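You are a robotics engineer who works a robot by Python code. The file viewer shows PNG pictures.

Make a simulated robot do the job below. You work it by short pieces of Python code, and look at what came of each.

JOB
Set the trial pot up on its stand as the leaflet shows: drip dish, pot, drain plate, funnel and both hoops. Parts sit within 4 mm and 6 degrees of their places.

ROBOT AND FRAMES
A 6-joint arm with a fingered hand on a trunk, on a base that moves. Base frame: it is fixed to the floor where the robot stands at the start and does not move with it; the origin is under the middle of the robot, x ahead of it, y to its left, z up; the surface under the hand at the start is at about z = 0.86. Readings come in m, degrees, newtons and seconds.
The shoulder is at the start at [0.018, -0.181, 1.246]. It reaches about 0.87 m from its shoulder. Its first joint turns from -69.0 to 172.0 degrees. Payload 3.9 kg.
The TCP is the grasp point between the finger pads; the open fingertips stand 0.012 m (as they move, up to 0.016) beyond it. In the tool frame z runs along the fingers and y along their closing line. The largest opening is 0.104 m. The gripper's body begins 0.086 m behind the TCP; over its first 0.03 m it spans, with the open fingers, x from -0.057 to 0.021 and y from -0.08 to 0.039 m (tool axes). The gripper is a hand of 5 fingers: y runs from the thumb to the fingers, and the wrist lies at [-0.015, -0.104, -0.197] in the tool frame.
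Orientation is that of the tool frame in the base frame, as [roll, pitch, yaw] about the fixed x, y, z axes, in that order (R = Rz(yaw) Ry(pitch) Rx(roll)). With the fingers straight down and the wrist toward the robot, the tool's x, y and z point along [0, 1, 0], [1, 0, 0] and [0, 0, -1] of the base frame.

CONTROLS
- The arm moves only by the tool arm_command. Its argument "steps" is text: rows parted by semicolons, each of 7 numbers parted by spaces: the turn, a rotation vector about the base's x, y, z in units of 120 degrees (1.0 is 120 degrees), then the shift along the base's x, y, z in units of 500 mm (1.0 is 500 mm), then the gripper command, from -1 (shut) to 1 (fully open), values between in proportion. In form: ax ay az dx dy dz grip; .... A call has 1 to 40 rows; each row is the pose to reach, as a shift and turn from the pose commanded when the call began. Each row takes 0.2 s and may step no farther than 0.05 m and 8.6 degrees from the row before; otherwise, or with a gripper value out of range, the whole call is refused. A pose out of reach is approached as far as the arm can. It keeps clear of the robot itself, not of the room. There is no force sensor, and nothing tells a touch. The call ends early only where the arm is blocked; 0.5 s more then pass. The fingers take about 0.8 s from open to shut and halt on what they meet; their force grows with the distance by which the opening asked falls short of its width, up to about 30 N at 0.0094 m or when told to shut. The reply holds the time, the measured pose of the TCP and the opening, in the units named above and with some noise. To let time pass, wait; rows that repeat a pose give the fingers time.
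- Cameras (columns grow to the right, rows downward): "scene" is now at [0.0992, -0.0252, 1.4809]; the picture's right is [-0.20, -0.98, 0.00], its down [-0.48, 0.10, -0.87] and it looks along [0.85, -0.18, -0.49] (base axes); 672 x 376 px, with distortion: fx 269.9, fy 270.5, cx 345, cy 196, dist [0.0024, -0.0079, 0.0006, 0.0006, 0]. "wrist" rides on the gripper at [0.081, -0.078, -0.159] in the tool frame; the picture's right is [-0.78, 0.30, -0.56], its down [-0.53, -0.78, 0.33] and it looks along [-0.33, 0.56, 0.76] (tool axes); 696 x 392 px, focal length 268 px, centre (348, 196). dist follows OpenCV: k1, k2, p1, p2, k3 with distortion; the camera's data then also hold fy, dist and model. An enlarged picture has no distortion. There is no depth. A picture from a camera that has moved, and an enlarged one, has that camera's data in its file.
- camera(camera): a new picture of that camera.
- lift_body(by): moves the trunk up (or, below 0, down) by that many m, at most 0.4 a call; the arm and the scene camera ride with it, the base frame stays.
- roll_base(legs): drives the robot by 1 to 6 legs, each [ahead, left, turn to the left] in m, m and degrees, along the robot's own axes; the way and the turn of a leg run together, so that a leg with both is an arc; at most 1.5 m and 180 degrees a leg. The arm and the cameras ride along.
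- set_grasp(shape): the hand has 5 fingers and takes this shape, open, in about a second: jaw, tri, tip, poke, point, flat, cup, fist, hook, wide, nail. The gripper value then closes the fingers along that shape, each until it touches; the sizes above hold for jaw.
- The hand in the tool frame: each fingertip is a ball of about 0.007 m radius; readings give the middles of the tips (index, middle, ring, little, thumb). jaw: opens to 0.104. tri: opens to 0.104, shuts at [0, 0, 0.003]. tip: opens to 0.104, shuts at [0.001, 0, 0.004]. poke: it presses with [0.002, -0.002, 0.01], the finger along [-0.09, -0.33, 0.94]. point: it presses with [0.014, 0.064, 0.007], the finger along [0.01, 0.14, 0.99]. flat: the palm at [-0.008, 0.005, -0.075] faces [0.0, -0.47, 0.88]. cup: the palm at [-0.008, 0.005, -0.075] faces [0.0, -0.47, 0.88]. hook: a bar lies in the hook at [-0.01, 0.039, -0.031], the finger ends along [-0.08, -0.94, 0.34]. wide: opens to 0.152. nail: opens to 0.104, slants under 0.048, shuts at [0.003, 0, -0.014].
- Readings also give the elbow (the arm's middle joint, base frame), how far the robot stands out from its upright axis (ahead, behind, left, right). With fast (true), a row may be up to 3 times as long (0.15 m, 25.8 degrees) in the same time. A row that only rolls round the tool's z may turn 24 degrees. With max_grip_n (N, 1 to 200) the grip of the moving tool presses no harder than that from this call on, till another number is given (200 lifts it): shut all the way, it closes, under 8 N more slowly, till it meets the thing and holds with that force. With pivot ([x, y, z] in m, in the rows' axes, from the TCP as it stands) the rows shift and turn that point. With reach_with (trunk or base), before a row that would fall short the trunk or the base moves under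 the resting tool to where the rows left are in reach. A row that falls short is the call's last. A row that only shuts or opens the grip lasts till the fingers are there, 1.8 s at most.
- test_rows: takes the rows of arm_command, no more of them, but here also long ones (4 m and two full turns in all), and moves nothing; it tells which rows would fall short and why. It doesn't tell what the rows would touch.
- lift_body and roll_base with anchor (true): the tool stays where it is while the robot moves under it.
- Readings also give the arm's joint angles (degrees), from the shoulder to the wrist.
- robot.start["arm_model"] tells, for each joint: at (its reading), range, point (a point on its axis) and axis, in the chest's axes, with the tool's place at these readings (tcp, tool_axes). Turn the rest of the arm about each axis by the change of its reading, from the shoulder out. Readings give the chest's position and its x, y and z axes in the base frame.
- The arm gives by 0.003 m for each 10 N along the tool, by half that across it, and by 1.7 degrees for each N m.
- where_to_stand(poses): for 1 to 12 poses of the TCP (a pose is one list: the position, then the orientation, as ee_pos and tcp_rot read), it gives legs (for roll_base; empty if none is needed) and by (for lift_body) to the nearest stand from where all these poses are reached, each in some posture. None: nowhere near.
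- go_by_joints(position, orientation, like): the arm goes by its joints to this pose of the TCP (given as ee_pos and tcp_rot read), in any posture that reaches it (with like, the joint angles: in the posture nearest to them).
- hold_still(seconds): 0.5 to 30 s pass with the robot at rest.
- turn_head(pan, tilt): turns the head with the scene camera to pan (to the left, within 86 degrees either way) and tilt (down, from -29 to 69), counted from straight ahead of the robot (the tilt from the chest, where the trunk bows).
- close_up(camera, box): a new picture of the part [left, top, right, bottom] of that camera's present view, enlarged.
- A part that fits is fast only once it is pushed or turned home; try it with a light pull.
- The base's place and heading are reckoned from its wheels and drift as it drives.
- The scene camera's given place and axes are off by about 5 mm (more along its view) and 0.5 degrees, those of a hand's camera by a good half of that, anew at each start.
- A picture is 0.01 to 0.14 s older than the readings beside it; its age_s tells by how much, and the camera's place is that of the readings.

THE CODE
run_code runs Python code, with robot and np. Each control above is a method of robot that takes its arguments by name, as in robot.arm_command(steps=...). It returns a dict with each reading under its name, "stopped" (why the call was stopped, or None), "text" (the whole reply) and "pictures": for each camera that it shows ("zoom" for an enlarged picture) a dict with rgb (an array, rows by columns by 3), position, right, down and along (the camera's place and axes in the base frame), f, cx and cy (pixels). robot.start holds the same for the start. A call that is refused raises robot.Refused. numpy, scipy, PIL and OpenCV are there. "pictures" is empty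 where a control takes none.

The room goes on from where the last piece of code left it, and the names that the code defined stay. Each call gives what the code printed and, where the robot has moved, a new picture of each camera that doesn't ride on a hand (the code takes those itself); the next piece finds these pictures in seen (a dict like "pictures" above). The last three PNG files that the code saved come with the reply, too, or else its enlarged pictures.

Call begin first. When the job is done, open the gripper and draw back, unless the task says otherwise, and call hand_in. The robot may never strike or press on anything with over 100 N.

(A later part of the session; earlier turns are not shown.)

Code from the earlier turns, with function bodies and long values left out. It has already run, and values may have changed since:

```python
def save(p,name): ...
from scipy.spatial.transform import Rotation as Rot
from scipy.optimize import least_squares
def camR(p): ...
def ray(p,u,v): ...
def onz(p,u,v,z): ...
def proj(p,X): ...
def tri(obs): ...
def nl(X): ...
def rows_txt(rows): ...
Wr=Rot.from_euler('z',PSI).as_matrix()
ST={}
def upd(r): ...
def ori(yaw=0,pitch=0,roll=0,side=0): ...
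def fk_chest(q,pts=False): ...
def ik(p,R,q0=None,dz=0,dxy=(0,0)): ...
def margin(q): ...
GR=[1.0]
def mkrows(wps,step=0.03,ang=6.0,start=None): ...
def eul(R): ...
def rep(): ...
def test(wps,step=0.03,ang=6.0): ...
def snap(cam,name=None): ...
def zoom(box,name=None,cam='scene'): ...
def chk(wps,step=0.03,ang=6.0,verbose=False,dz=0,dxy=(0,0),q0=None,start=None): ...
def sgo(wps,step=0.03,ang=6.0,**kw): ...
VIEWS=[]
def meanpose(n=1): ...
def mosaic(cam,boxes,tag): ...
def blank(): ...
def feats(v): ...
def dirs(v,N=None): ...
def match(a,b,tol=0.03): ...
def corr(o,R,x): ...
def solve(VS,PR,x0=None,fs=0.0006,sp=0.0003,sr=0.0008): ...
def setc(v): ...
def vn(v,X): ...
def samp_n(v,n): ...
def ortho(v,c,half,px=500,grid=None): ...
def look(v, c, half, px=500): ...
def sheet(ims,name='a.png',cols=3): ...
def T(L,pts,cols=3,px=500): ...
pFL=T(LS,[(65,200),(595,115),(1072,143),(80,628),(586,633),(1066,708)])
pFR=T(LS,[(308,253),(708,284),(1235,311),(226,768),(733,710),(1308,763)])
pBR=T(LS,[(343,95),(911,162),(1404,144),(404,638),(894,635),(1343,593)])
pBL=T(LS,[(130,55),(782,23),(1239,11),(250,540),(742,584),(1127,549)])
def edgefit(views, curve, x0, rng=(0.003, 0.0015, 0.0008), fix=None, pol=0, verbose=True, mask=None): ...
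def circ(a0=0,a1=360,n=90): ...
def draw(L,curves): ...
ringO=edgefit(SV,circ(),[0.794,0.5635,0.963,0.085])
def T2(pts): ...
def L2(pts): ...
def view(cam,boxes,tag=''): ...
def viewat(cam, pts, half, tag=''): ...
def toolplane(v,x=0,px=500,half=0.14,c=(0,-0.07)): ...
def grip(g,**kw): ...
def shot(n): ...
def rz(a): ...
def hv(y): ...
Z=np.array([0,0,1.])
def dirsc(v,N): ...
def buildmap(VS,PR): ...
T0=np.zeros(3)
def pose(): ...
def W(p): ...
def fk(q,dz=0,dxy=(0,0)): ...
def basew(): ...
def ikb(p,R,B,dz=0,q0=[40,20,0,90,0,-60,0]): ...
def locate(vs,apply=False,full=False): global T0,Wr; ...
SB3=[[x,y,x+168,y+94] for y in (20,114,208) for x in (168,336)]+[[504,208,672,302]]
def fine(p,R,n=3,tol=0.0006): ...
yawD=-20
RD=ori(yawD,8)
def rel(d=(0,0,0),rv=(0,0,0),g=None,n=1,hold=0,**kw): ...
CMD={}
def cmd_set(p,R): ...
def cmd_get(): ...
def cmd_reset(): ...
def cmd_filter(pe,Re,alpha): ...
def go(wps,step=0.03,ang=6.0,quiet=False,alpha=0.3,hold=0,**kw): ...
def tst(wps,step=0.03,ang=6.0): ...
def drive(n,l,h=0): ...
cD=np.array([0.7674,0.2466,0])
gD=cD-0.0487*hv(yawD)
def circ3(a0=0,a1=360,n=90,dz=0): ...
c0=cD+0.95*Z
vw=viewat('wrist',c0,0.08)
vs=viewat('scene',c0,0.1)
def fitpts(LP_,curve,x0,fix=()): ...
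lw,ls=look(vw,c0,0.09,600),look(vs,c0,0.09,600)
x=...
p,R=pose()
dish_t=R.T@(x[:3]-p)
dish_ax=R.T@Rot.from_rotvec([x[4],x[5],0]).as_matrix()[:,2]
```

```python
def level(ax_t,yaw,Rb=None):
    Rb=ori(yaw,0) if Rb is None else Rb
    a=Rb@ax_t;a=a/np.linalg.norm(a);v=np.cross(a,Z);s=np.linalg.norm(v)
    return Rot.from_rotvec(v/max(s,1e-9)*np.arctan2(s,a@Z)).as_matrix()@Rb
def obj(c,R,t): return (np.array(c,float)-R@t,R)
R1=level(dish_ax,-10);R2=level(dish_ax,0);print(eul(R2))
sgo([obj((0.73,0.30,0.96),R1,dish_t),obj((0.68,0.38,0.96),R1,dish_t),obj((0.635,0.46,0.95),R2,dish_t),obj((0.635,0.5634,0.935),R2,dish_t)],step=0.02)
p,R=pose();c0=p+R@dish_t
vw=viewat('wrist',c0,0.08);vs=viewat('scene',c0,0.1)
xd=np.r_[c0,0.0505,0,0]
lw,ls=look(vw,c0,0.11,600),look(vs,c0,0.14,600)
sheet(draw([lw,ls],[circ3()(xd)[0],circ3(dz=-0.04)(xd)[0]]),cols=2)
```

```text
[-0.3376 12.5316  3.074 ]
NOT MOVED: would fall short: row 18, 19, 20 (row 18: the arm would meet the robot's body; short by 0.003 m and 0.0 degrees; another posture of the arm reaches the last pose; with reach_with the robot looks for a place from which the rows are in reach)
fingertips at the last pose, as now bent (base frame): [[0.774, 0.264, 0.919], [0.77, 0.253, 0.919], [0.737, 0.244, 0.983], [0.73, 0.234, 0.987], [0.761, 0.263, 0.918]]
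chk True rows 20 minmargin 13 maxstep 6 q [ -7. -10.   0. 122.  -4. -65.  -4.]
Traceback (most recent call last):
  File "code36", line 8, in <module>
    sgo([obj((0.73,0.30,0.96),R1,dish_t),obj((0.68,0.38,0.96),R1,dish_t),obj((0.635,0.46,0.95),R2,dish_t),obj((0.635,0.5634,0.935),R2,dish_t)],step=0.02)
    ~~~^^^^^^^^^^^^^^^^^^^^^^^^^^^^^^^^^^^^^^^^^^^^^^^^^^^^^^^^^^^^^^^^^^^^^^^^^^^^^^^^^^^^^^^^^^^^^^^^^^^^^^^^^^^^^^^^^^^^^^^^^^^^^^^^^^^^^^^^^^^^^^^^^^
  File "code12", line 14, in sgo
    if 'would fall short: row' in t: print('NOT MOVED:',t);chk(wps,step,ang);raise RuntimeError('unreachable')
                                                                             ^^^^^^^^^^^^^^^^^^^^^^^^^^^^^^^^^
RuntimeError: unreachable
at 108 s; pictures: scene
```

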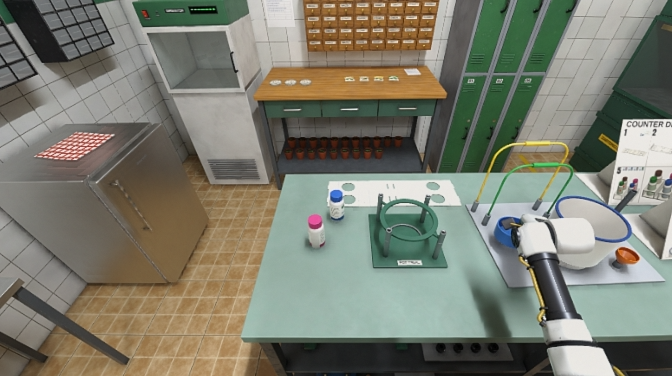

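```python
R2=level(dish_ax,5)
sgo([obj((0.73,0.30,0.96),R1,dish_t),obj((0.68,0.38,0.96),R1,dish_t),obj((0.625,0.47,0.95),R2,dish_t)],step=0.02)
drive(0.152,0.825);rep()
upd(robot.turn_head(pan=-15,tilt=42))
v=view('scene',SB3);locate([v],apply=True);print(basew())
vs=viewat('scene',[0.7936,0.5634,0.93],0.12);edgefit([vs],circ(),ringO,fix=[2,3]);
p,R=pose();c0=p+R@dish_t
vw=viewat('wrist',c0,0.08);vs=viewat('scene',c0,0.1)
xd=np.r_[c0,0.0505,0,0]
lw,ls=look(vw,c0,0.11,600),look(vs,c0,0.14,600)
sheet(draw([lw,ls],[circ3()(xd)[0],circ3(dz=-0.04)(xd)[0]]),cols=2);print(c0)
```

```text
t 112.2 p [0.5756 0.464  0.9358] ypr [ 4.7 12.8  3.4] open 0.0002 q [-12.7, 24.3, 0.0, 124.9, 18.8, -59.4, 11.8] stop None
   err mm [ 0.4  0.8 -0.8] deg [ 0.3 -0.2  0.1]
base [0.1525 0.8216 0.7417] None
t 114.9 p [0.5729 0.5443 0.9375] ypr [ 4.8 12.7  3.5] open 0.0002 q [-12.6, 24.4, 0.0, 124.9, 19.0, -59.8, 11.9] stop None
locate: n 164 inl 96 near inl 5 med near mrad 0.48 shift mm [0.46 0.29] deg -0.022 
[0.1519 0.8211 0.7632]
[0.7937 0.5634 0.9608 0.086 ] [(86, 0.12)]
[0.6222 0.5509 0.951 ]
at 116 s; pictures: scene, a.png
```

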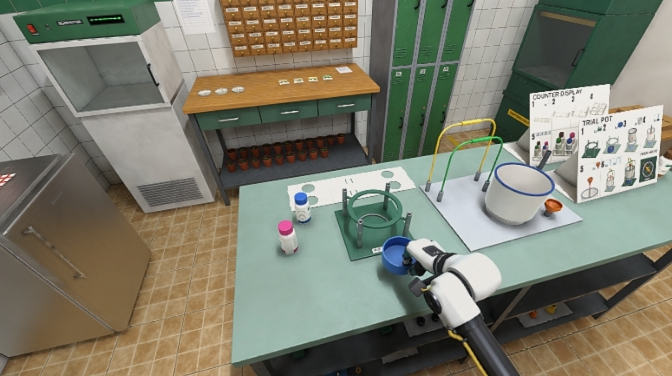

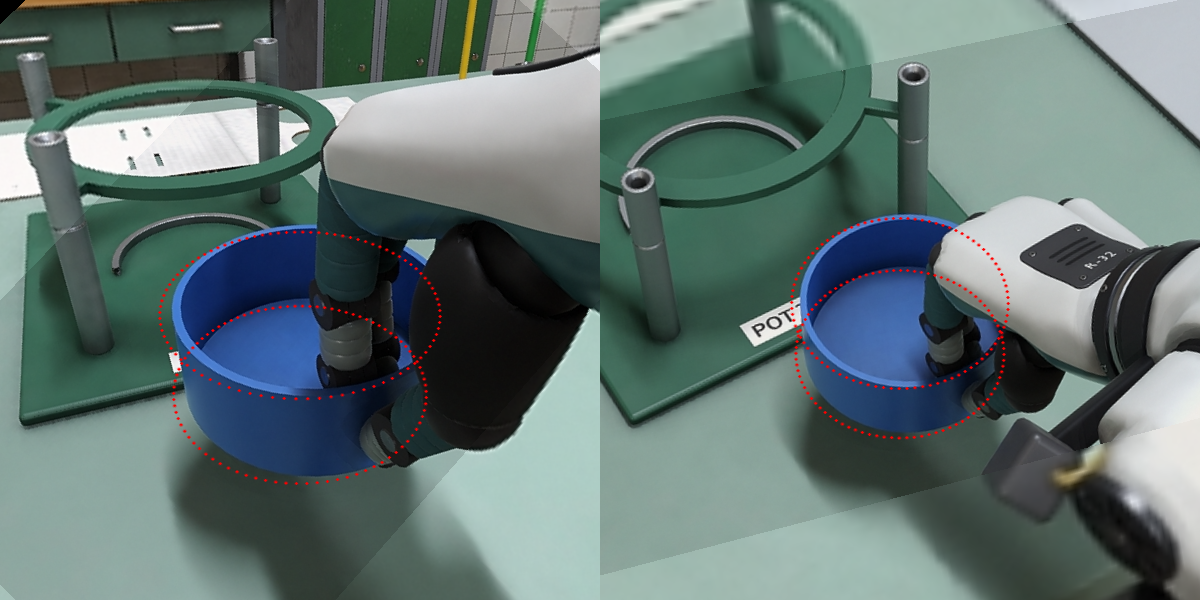

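```python
x=fitpts([(lw,[(172,310),(195,265),(240,237),(300,225),(190,355),(240,386),(300,396),(360,391),(405,373)]),(ls,[(201,295),(220,250),(260,222),(305,214),(350,222),(215,345),(260,379),(310,387),(355,378)])],circ3(n=720),[*c0,0.0505,0,0],fix=[3])
print('tilt deg',np.degrees(x[4:]),ST['fingertips'])
p,R=pose();dish_t=R.T@(x[:3]-p);dish_ax=R.T@Rot.from_rotvec([x[4],x[5],0]).as_matrix()[:,2];print(dish_t,dish_ax)
sheet(draw([lw,ls],[circ3()(x)[0],circ3(dz=-0.04)(x)[0]]),cols=2)
```

```text
fitpts [ 0.6199  0.5474  0.9537  0.0505 -0.0294 -0.0067] rms px 1.10
tilt deg [-1.6847 -0.3814] [[0.0046, 0.0046, 0.0042], [-0.0088, 0.0058, 0.0032], [-0.0242, -0.0044, -0.0655], [-0.0372, -0.0058, -0.071], [-0.0011, -0.0068, 0.0023]]
[-0.0003  0.05   -0.0054] [ 0.0891  0.2153 -0.9725]
at 116 s; pictures: a.png
```

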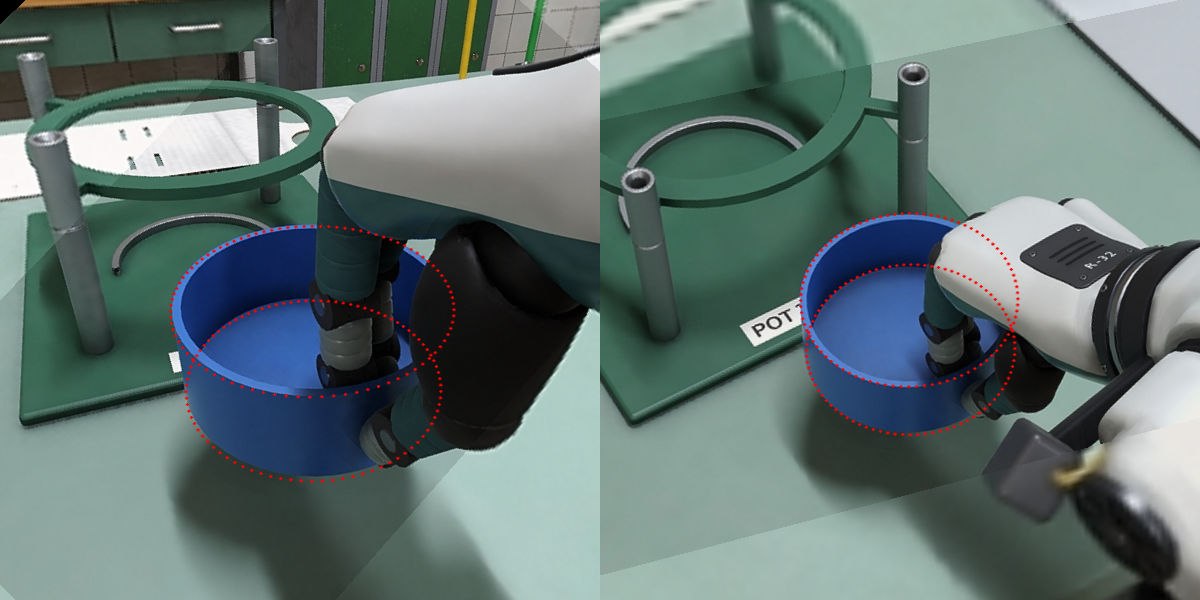

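```python
R2=level(dish_ax,3);print(eul(R2))
sgo([obj((0.63,0.5634,0.925),R2,dish_t),obj((0.706,0.5634,0.918),R2,dish_t)],step=0.012)
sgo([obj((0.706,0.5634,0.9065),R2,dish_t)],step=0.004,alpha=0)
p,R=pose();c0=p+R@dish_t;print(c0)
vw=viewat('wrist',c0,0.08);vs=viewat('scene',c0,0.1)
xd=np.r_[0.706,0.5634,0.9065,0.0505,0,0]
lw,ls=look(vw,c0,0.10,600),look(vs,c0,0.12,600)
sheet(draw([lw,ls],[circ3()(xd)[0],circ3(dz=-0.0385)(xd)[0]]),cols=2)
```

```text
[ 2.4292 12.4324  5.2369]
t 118.7 p [0.6598 0.5628 0.9015] ypr [ 2.4 12.4  5.1] open 0.0002 q [3.8, 11.8, 0.0, 105.3, 15.6, -59.1, 2.4] stop None
   err mm [ 1.4  0.6 -0.5] deg [-0.1  0.1 -0.1]
t 119.6 p [0.6591 0.5623 0.8915] ypr [ 2.4 12.5  5. ] open 0.0002 q [3.2, 11.4, 0.0, 103.9, 15.4, -57.2, 1.8] stop None
   err mm [0.7 0.1 1. ] deg [-0.2 -0.  -0.1]
[0.7067 0.5634 0.9075]
at 120 s; pictures: scene, a.png
```

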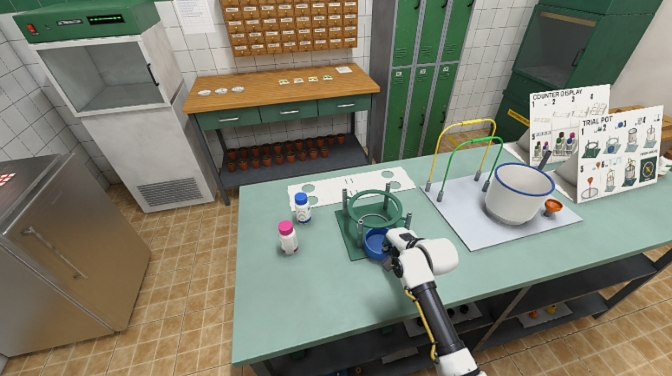

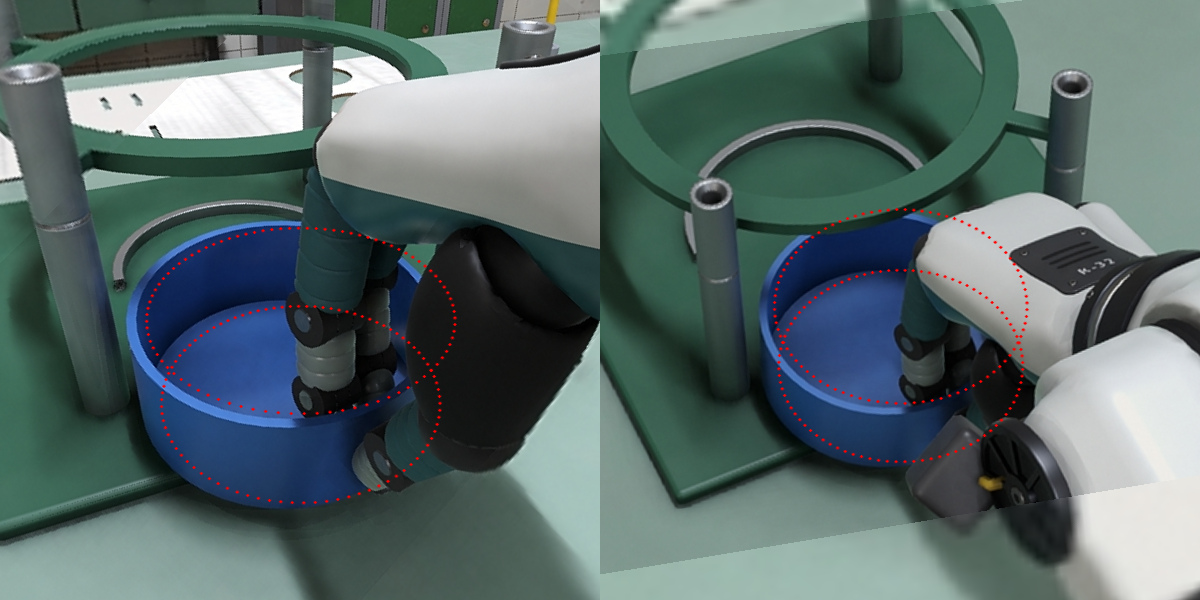

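```python
x=fitpts([(lw,[(126,320),(150,268),(200,235),(275,220),(140,368),(190,408),(260,427),(330,426),(390,405)]),(ls,[(158,310),(170,270),(200,240),(305,214),(175,360),(215,397),(270,412),(330,406)])],circ3(n=720),[*c0,0.0505,0,0],fix=[3])
print('tilt deg',np.degrees(x[4:]),ST['fingertips'])
x2=fitpts([(lw,[(126,320),(150,268),(200,235),(275,220),(140,368),(190,408),(260,427),(330,426),(390,405)]),(ls,[(158,310),(170,270),(200,240),(305,214),(175,360),(215,397),(270,412),(330,406)])],circ3(n=720),[*c0,0.0505,0,0])
sheet(draw([lw,ls],[circ3()(x)[0],circ3(dz=-0.0385)(x)[0]]),cols=2)
```

```text
fitpts [ 0.7034  0.5702  0.9086  0.0505  0.0121 -0.0693] rms px 1.78
tilt deg [ 0.6913 -3.9687] [[0.0088, 0.0031, 0.0039], [-0.009, 0.0073, 0.0032], [-0.0242, -0.0044, -0.0655], [-0.0372, -0.0058, -0.071], [-0.0014, -0.0065, 0.0035]]
fitpts [ 0.7035  0.5704  0.9085  0.0503  0.0128 -0.0744] rms px 1.78
at 120 s; pictures: a.png
```

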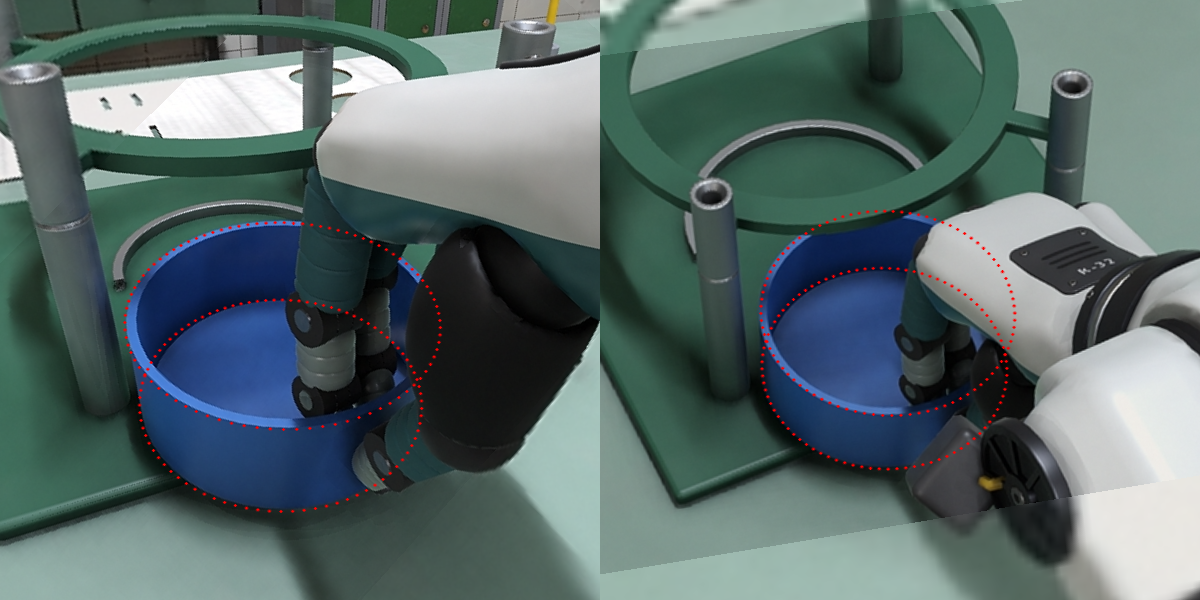

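```python
pc,Rc=cmd_get()
sgo([(pc+[0.002,-0.003,0.003],Rc),(pc+[0.005,-0.006,0.0025],Rc)],alpha=0)
grip(-0.6);print(ST['opening'],ST['fingertips'])
pc,Rc=cmd_get()
sgo([(pc+[-0.002,0,0.015],Rc),(pc+[-0.006,0,0.035],Rc),(pc+[-0.04,0,0.06],Rc)],step=0.008)
c0=np.array([0.708,0.5634,0.907])
vw=viewat('wrist',c0,0.08);vs=viewat('scene',c0,0.1)
lw,ls=look(vw,c0,0.10,600),look(vs,c0,0.12,600)
xd=np.r_[c0,0.0505,0,0]
sheet(draw([lw,ls],[circ3()(xd)[0]]),cols=2)
```

```text
t 120.4 p [0.664  0.5563 0.8939] ypr [ 2.4 12.3  5.1] open 0.0002 q [4.2, 12.4, 0.0, 102.9, 16.4, -57.2, 1.8] stop None
   err mm [0.7 0.1 0.9] deg [-0.1  0.2 -0.1]
0.0219 [[0.0096, 0.0181, 0.004], [-0.0082, 0.0182, 0.0043], [-0.0247, -0.0061, -0.0567], [-0.0373, -0.0061, -0.063], [0.0004, -0.0194, 0.003]]
t 124.6 p [0.6228 0.5553 0.9524] ypr [ 2.4 12.4  5.1] open 0.0219 q [-1.0, 17.4, 0.0, 118.7, 17.4, -66.5, 8.7] stop None
   err mm [-0.6 -0.9 -0.6] deg [-0.1  0.1 -0.1]
at 125 s; pictures: scene, a.png
```

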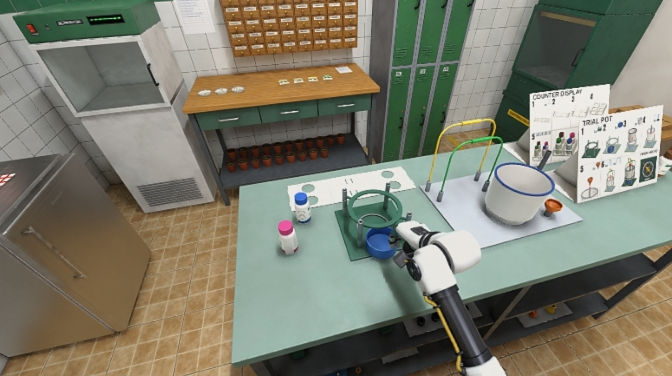

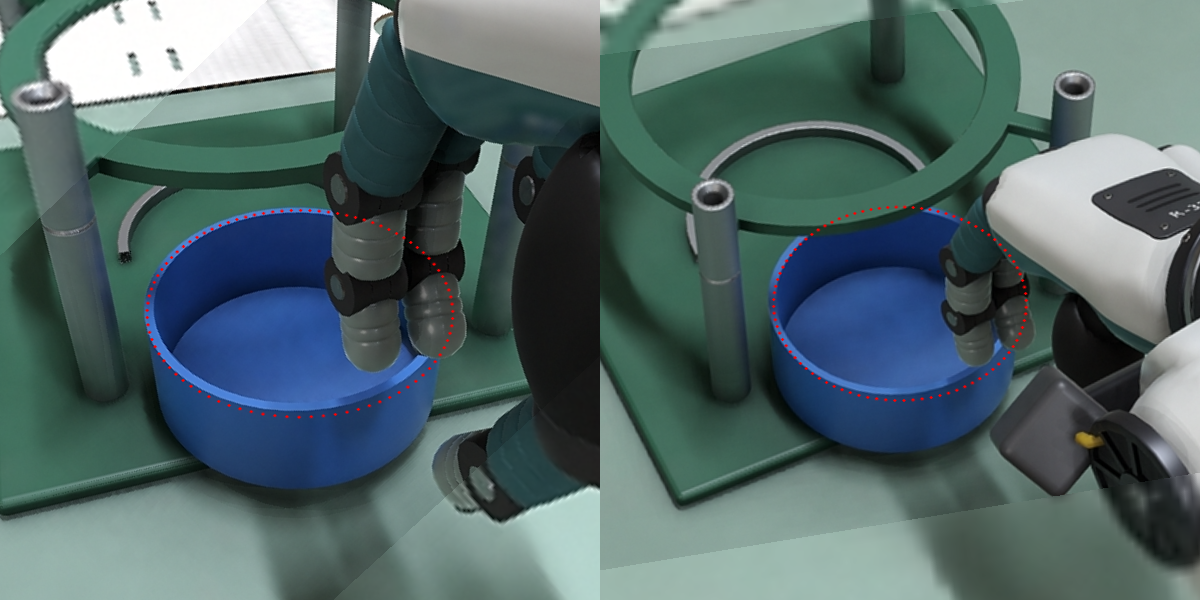

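```python
x=fitpts([(lw,[(146,300),(170,248),(220,218),(290,208),(160,355),(205,393),(280,409),(350,403),(410,378)]),(ls,[(170,300),(180,262),(340,210),(190,355),(225,383),(280,395),(340,391)])],circ3(n=720),[*c0,0.0505,0,0],fix=[3,4,5])
RP=ori(22,0);tipm=np.array([-0.0213,0.098,-0.0186])
sgo([obj((0.64,0.5634,0.99),RP,tipm)])
upd(robot.set_grasp(shape='flat'));print(ST['fingertips']);GR[0]=1
ft=np.array(ST['fingertips']);tipm=(ft[1]+ft[2])/2;dv=ft[1]-ft[2];yawP=np.degrees(np.arctan2(dv[1],dv[0]));print(tipm,yawP)
RP=ori(yawP,0)
sgo([obj((0.638,0.5645,0.92),RP,tipm),obj((0.638,0.5645,0.889),RP,tipm)],step=0.015)
def tips(): p,R=pose();return p+np.array(ST['fingertips'])@R.T
print(tips())
vw=viewat('wrist',c0,0.10);vs=viewat('scene',c0,0.12)
lw,ls=look(vw,c0,0.12,600),look(vs,c0,0.14,600)
sheet(draw([lw,ls],[tips()]),cols=2)
```

```text
fitpts [0.7097 0.5643 0.9076 0.0505 0.     0.    ] rms px 1.49
t 126.0 p [0.542  0.5443 0.971 ] ypr [22.1  0.1 -0.1] open 0.0219 q [-7.6, 36.6, 0.0, 131.0, 37.7, -77.9, 3.8] stop None
   err mm [ 0.8 -2.2 -0.4] deg [-0.1 -0.1  0.1]
[[0.0122, 0.0933, -0.0204], [-0.01, 0.1004, -0.0135], [-0.0317, 0.0897, -0.0159], [-0.0557, 0.0663, -0.0283], [0.0465, 0.0531, -0.0462]]
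[-0.0209  0.095  -0.0147] 26.247332920673312
t 129.0 p [0.5418 0.5426 0.8734] ypr [26.2 -0.   0.1] open 0.0002 q [-10.0, 26.9, 0.0, 117.4, 35.7, -68.4, -13.7] stop None
   err mm [-1.7  1.5 -0.9] deg [ 0.1  0.  -0.1]
[[0.6236 0.5957 0.897 ]
 [0.6424 0.5799 0.8922]
 [0.6448 0.5558 0.898 ]
 [0.6331 0.527  0.9087]
 [0.5748 0.6033 0.9212]]
at 129 s; pictures: scene, a.png
```

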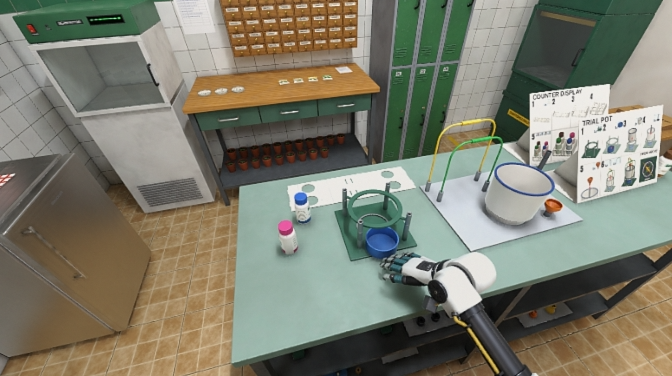

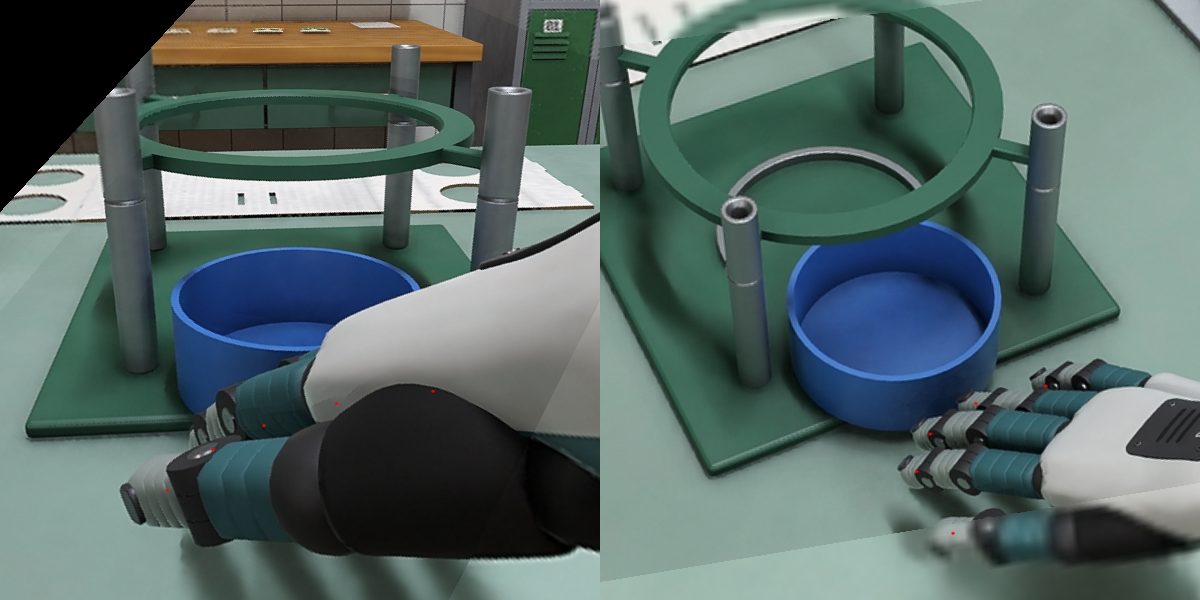

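```python
ft=np.array(ST['fingertips']);tipm=(ft[1]+ft[2])/2;dv=ft[1]-ft[2];yawP=np.degrees(np.arctan2(dv[1],dv[0]));print(ft,tipm,yawP)
RP=ori(yawP,0)
sgo([obj((0.643,0.564,0.889),RP,tipm),obj((0.712,0.5636,0.889),RP,tipm)],step=0.005)
print(tips())
c0=np.array([0.768,0.5634,0.9076])
vw=viewat('wrist',c0,0.10);vs=viewat('scene',c0,0.12)
lw,ls=look(vw,c0,0.11,600),look(vs,c0,0.12,600)
sheet(draw([lw,ls],[tips(),circ()([*c0,0.0505])[0]]),cols=2)
```

```text
[[ 0.0116  0.0968 -0.0236]
 [-0.0109  0.1067 -0.0188]
 [-0.0336  0.0982 -0.0247]
 [-0.0542  0.075  -0.0354]
 [ 0.04    0.0563 -0.0477]] [-0.0222  0.1024 -0.0217] 20.52837946629512
t 133.0 p [0.6079 0.5489 0.8683] ypr [20.6 -0.1  0.2] open 0.0002 q [2.9, 17.4, 0.0, 105.3, 27.7, -71.6, -15.1] stop None
   err mm [-0.4  0.4  1. ] deg [0.2 0.2 0. ]
[[0.6945 0.5937 0.8918]
 [0.7117 0.5761 0.8869]
 [0.707  0.5523 0.8881]
 [0.6972 0.5244 0.9034]
 [0.6467 0.606  0.916 ]]
at 133 s; pictures: scene, a.png
```

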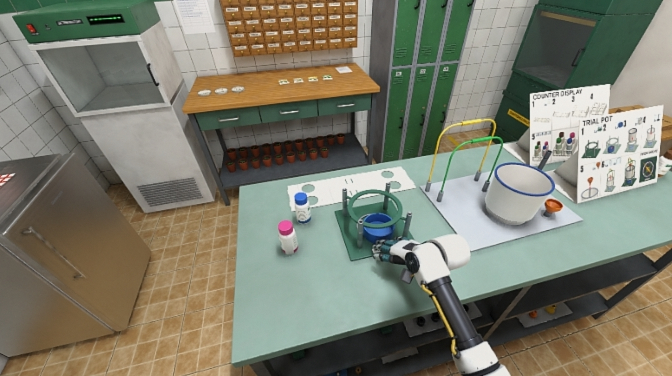

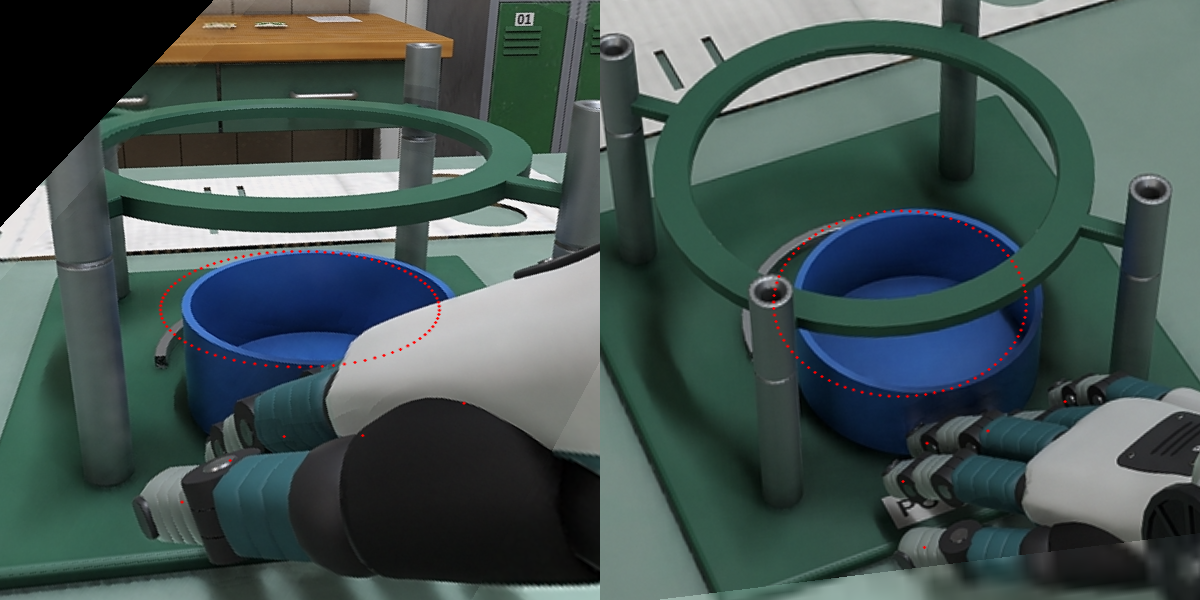

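```python
x=fitpts([(lw,[(182,305),(205,274),(250,257),(320,250),(400,265),(440,286),(200,338),(245,358),(300,366)]),(ls,[(202,265),(230,231),(300,209),(370,219),(410,247),(210,350),(250,383),(310,394),(380,380),(425,340)])],circ3(n=720),[*c0,0.0505,0,0],fix=[3,4,5])
dc=x[:3].copy()
ft=np.array(ST['fingertips']);tipm=(ft[1]+ft[2])/2;RP=ori(25,0)
sgo([obj((0.704,0.5636,0.889),cmd_get()[1],tipm),obj((0.704,dc[1]-0.003,0.889),RP,tipm),obj((dc[0]-0.056,dc[1]-0.002,0.889),RP,tipm),obj((0.731,0.5605,0.889),RP,tipm)],step=0.004,ang=3)
print(tips())
c0=np.array([0.7936,0.5634,0.9076])
vw=viewat('wrist',c0,0.10);vs=viewat('scene',c0,0.12)
lw,ls=look(vw,c0,0.11,600),look(vs,c0,0.12,600)
sheet(draw([lw,ls],[tips(),circ()([*c0,0.0505])[0]]),cols=2)
```

```text
fitpts [0.7674 0.5572 0.9069 0.0505 0.     0.    ] rms px 2.17
t 137.0 p [0.6314 0.5397 0.8696] ypr [25.3 -0.  -0. ] open 0.0002 q [7.9, 19.2, 0.0, 99.5, 33.1, -72.0, -21.5] stop None
   err mm [0.3 2.3 0. ] deg [ 0.  -0.   0.3]
[[0.714  0.5915 0.8932]
 [0.7325 0.5754 0.8884]
 [0.7298 0.5512 0.8897]
 [0.7224 0.5227 0.905 ]
 [0.6652 0.5999 0.9173]]
at 137 s; pictures: scene, a.png
```

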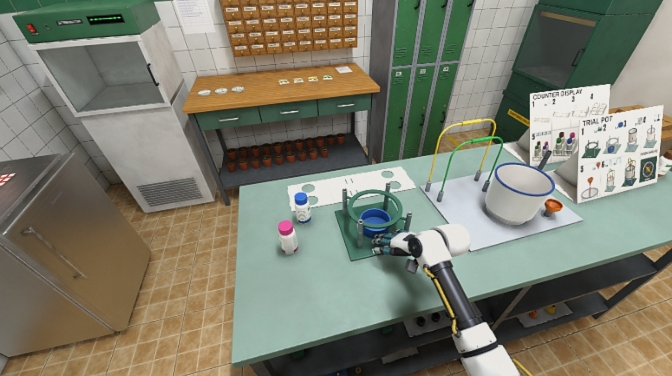

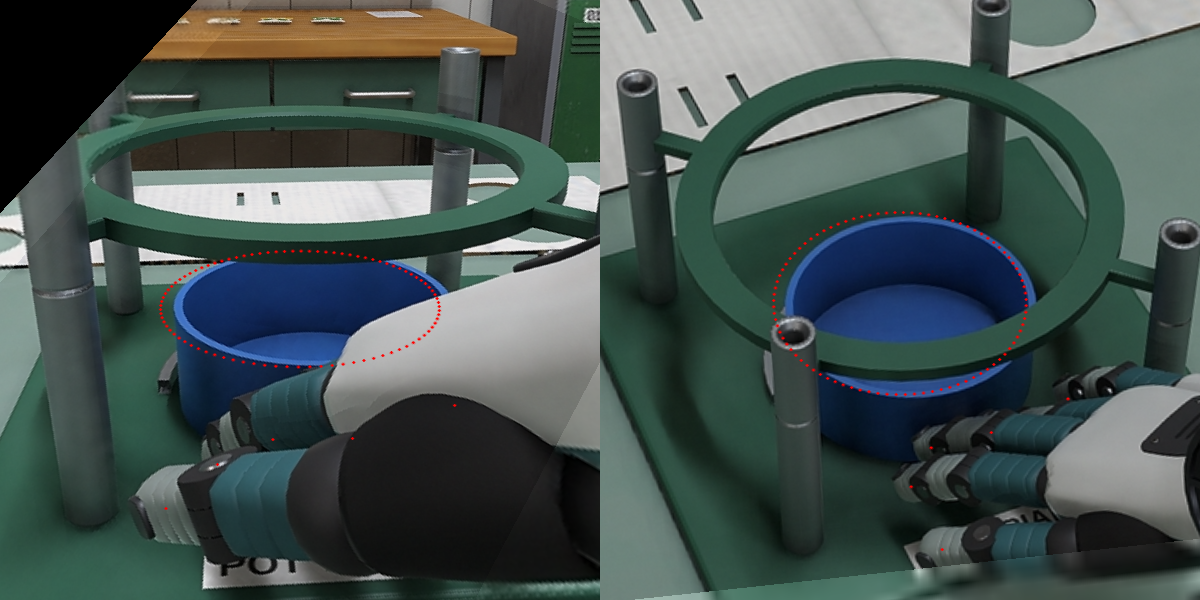

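```python
x=fitpts([(lw,[(174,305),(195,275),(230,262),(400,267),(440,288),(190,335),(235,357),(300,366)]),(ls,[(186,300),(200,260),(240,228),(300,216),(370,226),(415,258),(434,295),(250,385),(310,394),(370,380)])],circ3(n=720),[*c0,0.0505,0,0],fix=[4,5])
edgefit([vs],circ(),ringO,fix=[2,3]);edgefit([vs,vw],circ(),ringO);
sheet([ortho(vs,(0.7936,0.5634,0.9076),0.075,600,0.01),ortho(VIEWS[5],(0.7936,0.5634,0.875),0.075,600,0.01)],cols=2)
```

```text
fitpts [0.791  0.56   0.9084 0.0495 0.     0.    ] rms px 1.38
[0.7936 0.5635 0.9608 0.086 ] [(87, 0.11)]
[0.7922 0.564  0.9623 0.0858] [(87, 0.11), (69, 0.39)]
at 137 s; pictures: a.png
```

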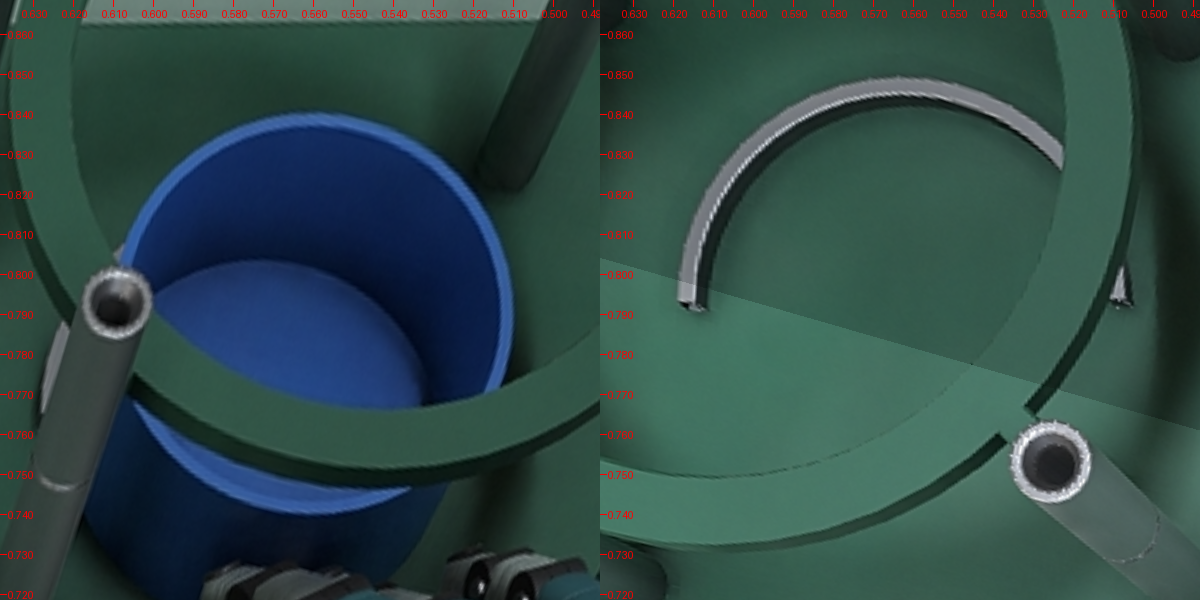

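```python
ft=np.array(ST['fingertips']);tipm=(ft[1]+ft[2])/2;RP=ori(29,0)
sgo([obj((0.727,0.5615,0.889),cmd_get()[1],tipm),obj((0.727,0.5555,0.889),RP,tipm),obj((0.7375,0.559,0.889),RP,tipm)],step=0.003,ang=2,alpha=0)
print(tips())
vw=viewat('wrist',c0,0.10);vs=viewat('scene',c0,0.12)
edgefit([vs],circ(),ringO,fix=[2,3]);
sheet(draw([look(vw,c0,0.11,600)],[circ()([*c0,0.050])[0]])+[ortho(vs,(0.7936,0.5634,0.9076),0.075,600,0.01)],cols=2)
```

```text
t 139.7 p [0.6398 0.5267 0.8693] ypr [29.1 -0.1  0. ] open 0.0002 q [10.1, 21.5, 0.0, 96.2, 37.9, -72.3, -26.3] stop None
   err mm [ 0.3 -2.3 -0.3] deg [-0.   0.1  0.1]
[[0.7188 0.5838 0.8927]
 [0.7385 0.5691 0.8882]
 [0.7373 0.5447 0.8892]
 [0.7318 0.5157 0.9046]
 [0.6697 0.589  0.9169]]
[0.7937 0.5634 0.9608 0.086 ] [(87, 0.1)]
at 140 s; pictures: scene, a.png
```

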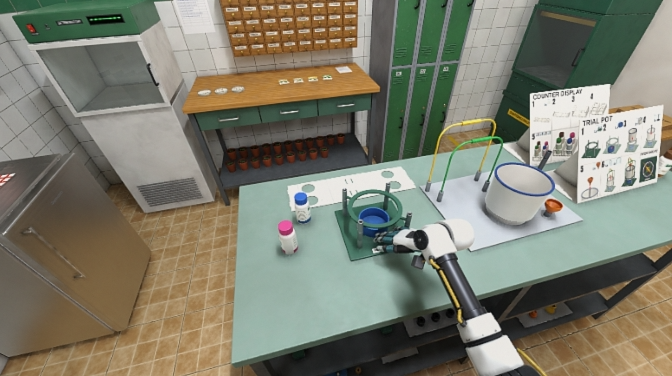

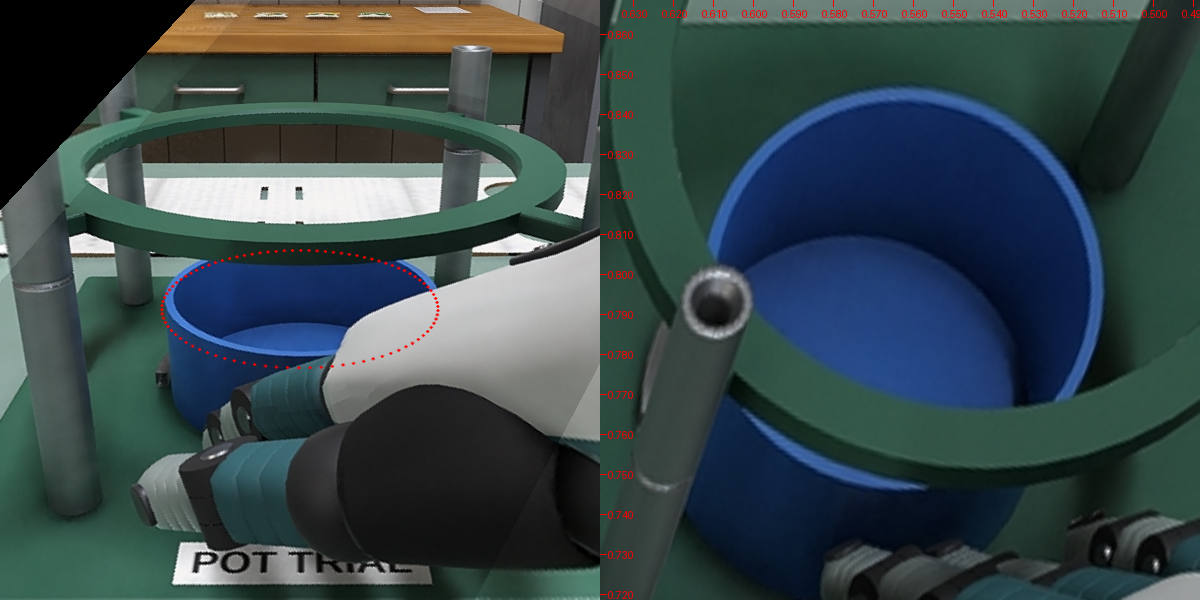

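```python
sgo([obj((0.73,0.561,0.889),RP,tipm),obj((0.66,0.563,0.895),RP,tipm)],step=0.006)
vw1=viewat('wrist',c0,0.10)
sgo([obj((0.64,0.53,1.03),ori(22,0),tipm)])
vw=viewat('wrist',c0,0.10);vs=viewat('scene',c0,0.12)
sheet(draw([look(vw1,c0,0.11,600),look(vw,c0,0.11,600)],[circ()([*c0,0.050])[0]])+[ortho(vs,(0.7936,0.5634,0.9076),0.075,600,0.01),ortho(vw,(0.7936,0.5634,0.9076),0.075,600,0.01)],cols=2)
```

```text
t 143.1 p [0.5627 0.532  0.8759] ypr [29.1  0.1  0. ] open 0.0002 q [-5.7, 28.5, 0.0, 113.2, 40.2, -69.1, -17.7] stop None
   err mm [ 0.7 -1.   0.3] deg [ 0.  -0.1  0.1]
t 144.9 p [0.5378 0.5094 1.0125] ypr [21.8 -0.1  0.3] open 0.0002 q [-20.5, 74.4, 0.0, 133.3, 49.0, -51.1, 26.7] stop None
   err mm [-1.2 -2.7  1.9] deg [ 0.2  0.2 -0.2]
at 145 s; pictures: scene, a.png
```

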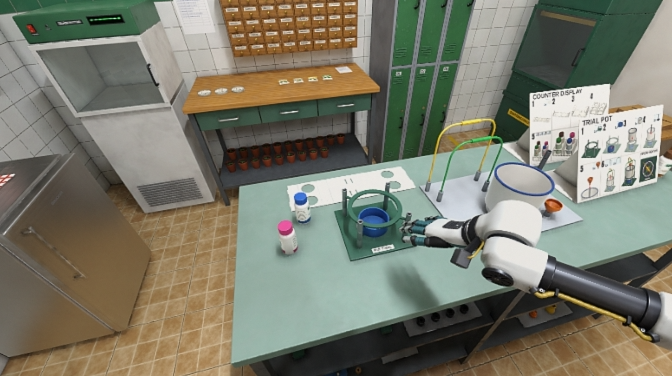

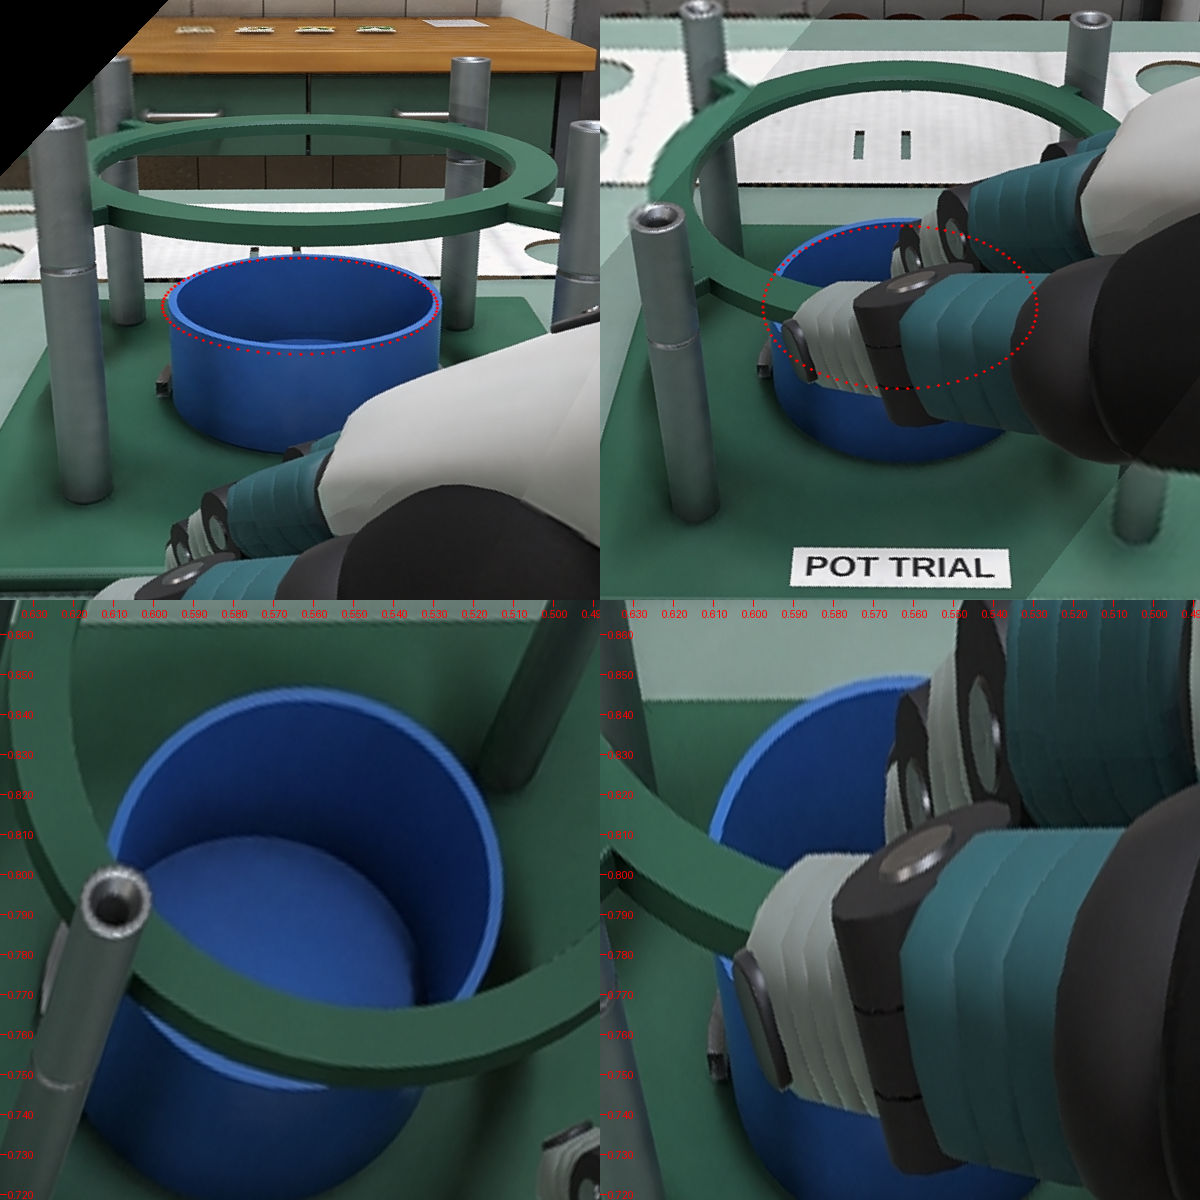

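```python
sgo([((0.60,0.51,1.08),ori(15,0))])
upd(robot.set_grasp(shape='jaw'));GR[0]=1
sgo([((0.72,0.50,1.12),ori(10,0)),((0.79,0.50,1.12),ori(10,0))]);upd(robot.hold_still(seconds=0.5))
vw2=viewat('wrist',c0,0.12)
edgefit([vw2],circ(),ringO,fix=[2,3]);
sheet([ortho(vw2,(0.7936,0.5634,0.9085),0.075,750,0.01),ortho(vw2,(0.7936,0.5634,0.875),0.075,750,0.01)],cols=2)
xx=edgefit([vw2,vs,vw1],circ(),[0.795,0.5625,0.909,0.05],rng=(0.0015,0.0008))
```

```text
t 146.6 p [0.5977 0.5105 1.079 ] ypr [15.1 -0.2 -0.2] open 0.0002 q [12.9, 42.8, 0.0, 127.4, 46.5, -92.1, 13.2] stop None
   err mm [-2.3  0.5 -1. ] deg [-0.2  0.1  0.1]
t 149.9 p [0.7931 0.5004 1.1224] ypr [ 9.7 -0.   0.1] open 0.1035 q [53.0, 15.3, 0.0, 76.2, 20.1, -93.0, -10.7] stop None
   err mm [3.1 0.4 2.4] deg [ 0.1  0.  -0.3]
[0.794  0.5631 0.9608 0.086 ] [(82, 0.13)]
[0.7958 0.5626 0.9083 0.0502] [(88, 0.08), (78, 0.27), (89, 0.4)]
at 150 s; pictures: scene, a.png
```

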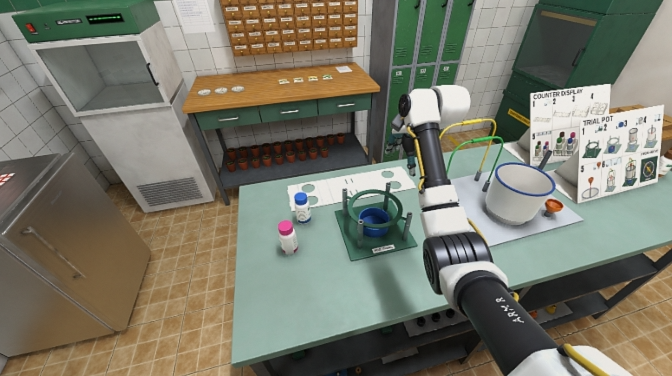

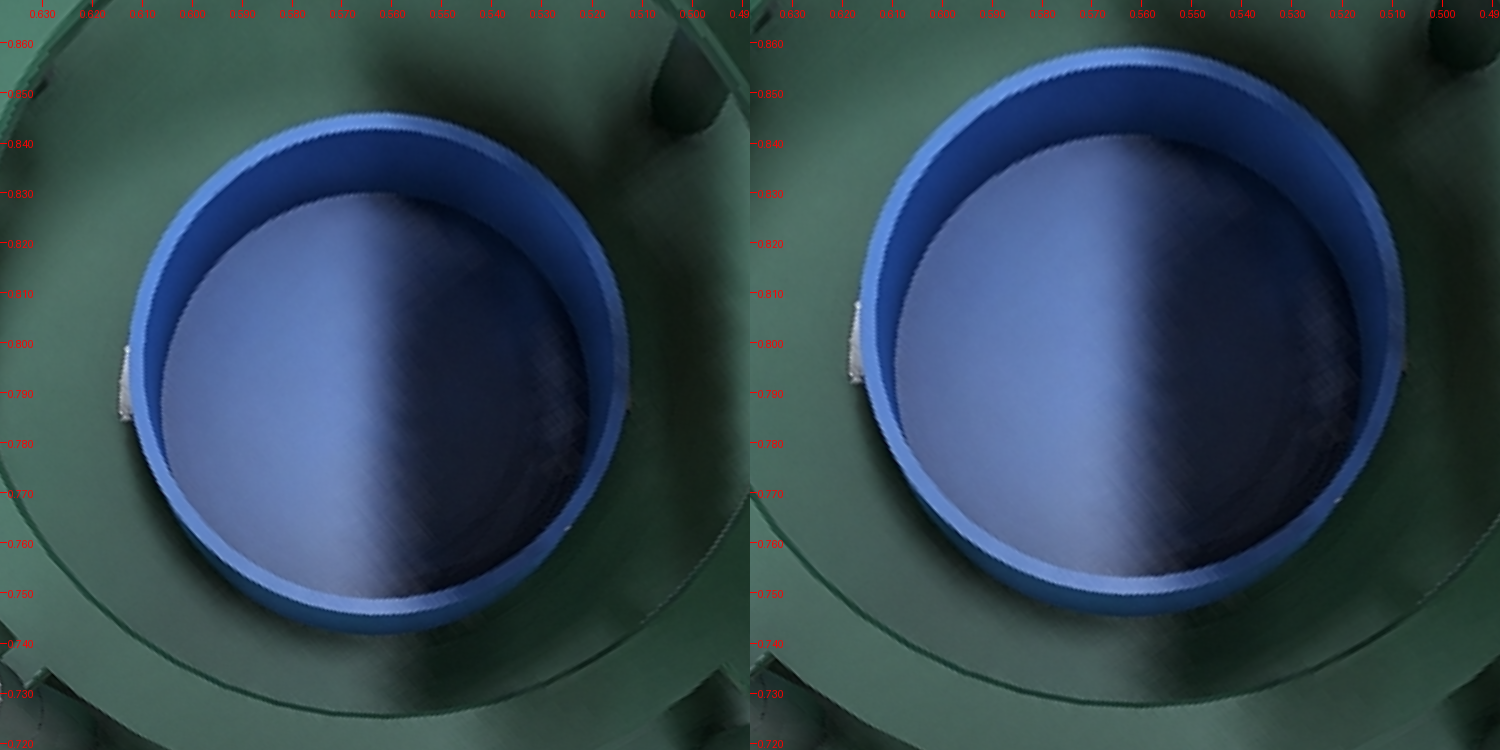

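```python
POST=dict(FL=pFL,FR=pFR,BR=pBR,BL=pBL)
vp=[viewat('wrist',list(POST.values()),0.03)]
sgo([((0.74,0.47,1.10),ori(30,0))]);upd(robot.hold_still(seconds=0.5));vp.append(viewat('wrist',list(POST.values()),0.03))
vp.append(viewat('scene',list(POST.values()),0.03))
sheet([ortho(v,POST[k],0.014,350,0.005) for v in vp for k in POST],cols=4)
for k in POST: edgefit(vp+[VIEWS[i] for i in (4,5,6)],circ(n=40),[*POST[k],0.008],rng=(0.0012,0.0007))
```

```text
t 152.2 p [0.742  0.4701 1.1018] ypr [30.1 -0.  -0.2] open 0.1035 q [45.9, 26.9, 0.0, 83.6, 43.3, -97.1, -25.2] stop None
   err mm [2.  0.1 1.8] deg [-0.2 -0.1  0.1]
[0.7237 0.6322 0.9857 0.0078] [(39, 0.27), (40, 0.17), (40, 0.21), (40, 0.17), (40, 0.14), (40, 0.29)]
[0.7161 0.4847 0.9859 0.0077] [(36, 0.25), (40, 0.28), (39, 0.39), (40, 0.2), (40, 0.13), (40, 0.26)]
[0.8635 0.4943 0.9861 0.008 ] [(38, 0.28), (39, 0.14), (40, 0.28), (40, 0.27), (40, 0.12), (40, 0.17)]
[0.8711 0.6419 0.9857 0.008 ] [(40, 0.34), (39, 0.1), (40, 0.15), (40, 0.18), (39, 0.09), (40, 0.2)]
at 153 s; pictures: scene, a.png
```

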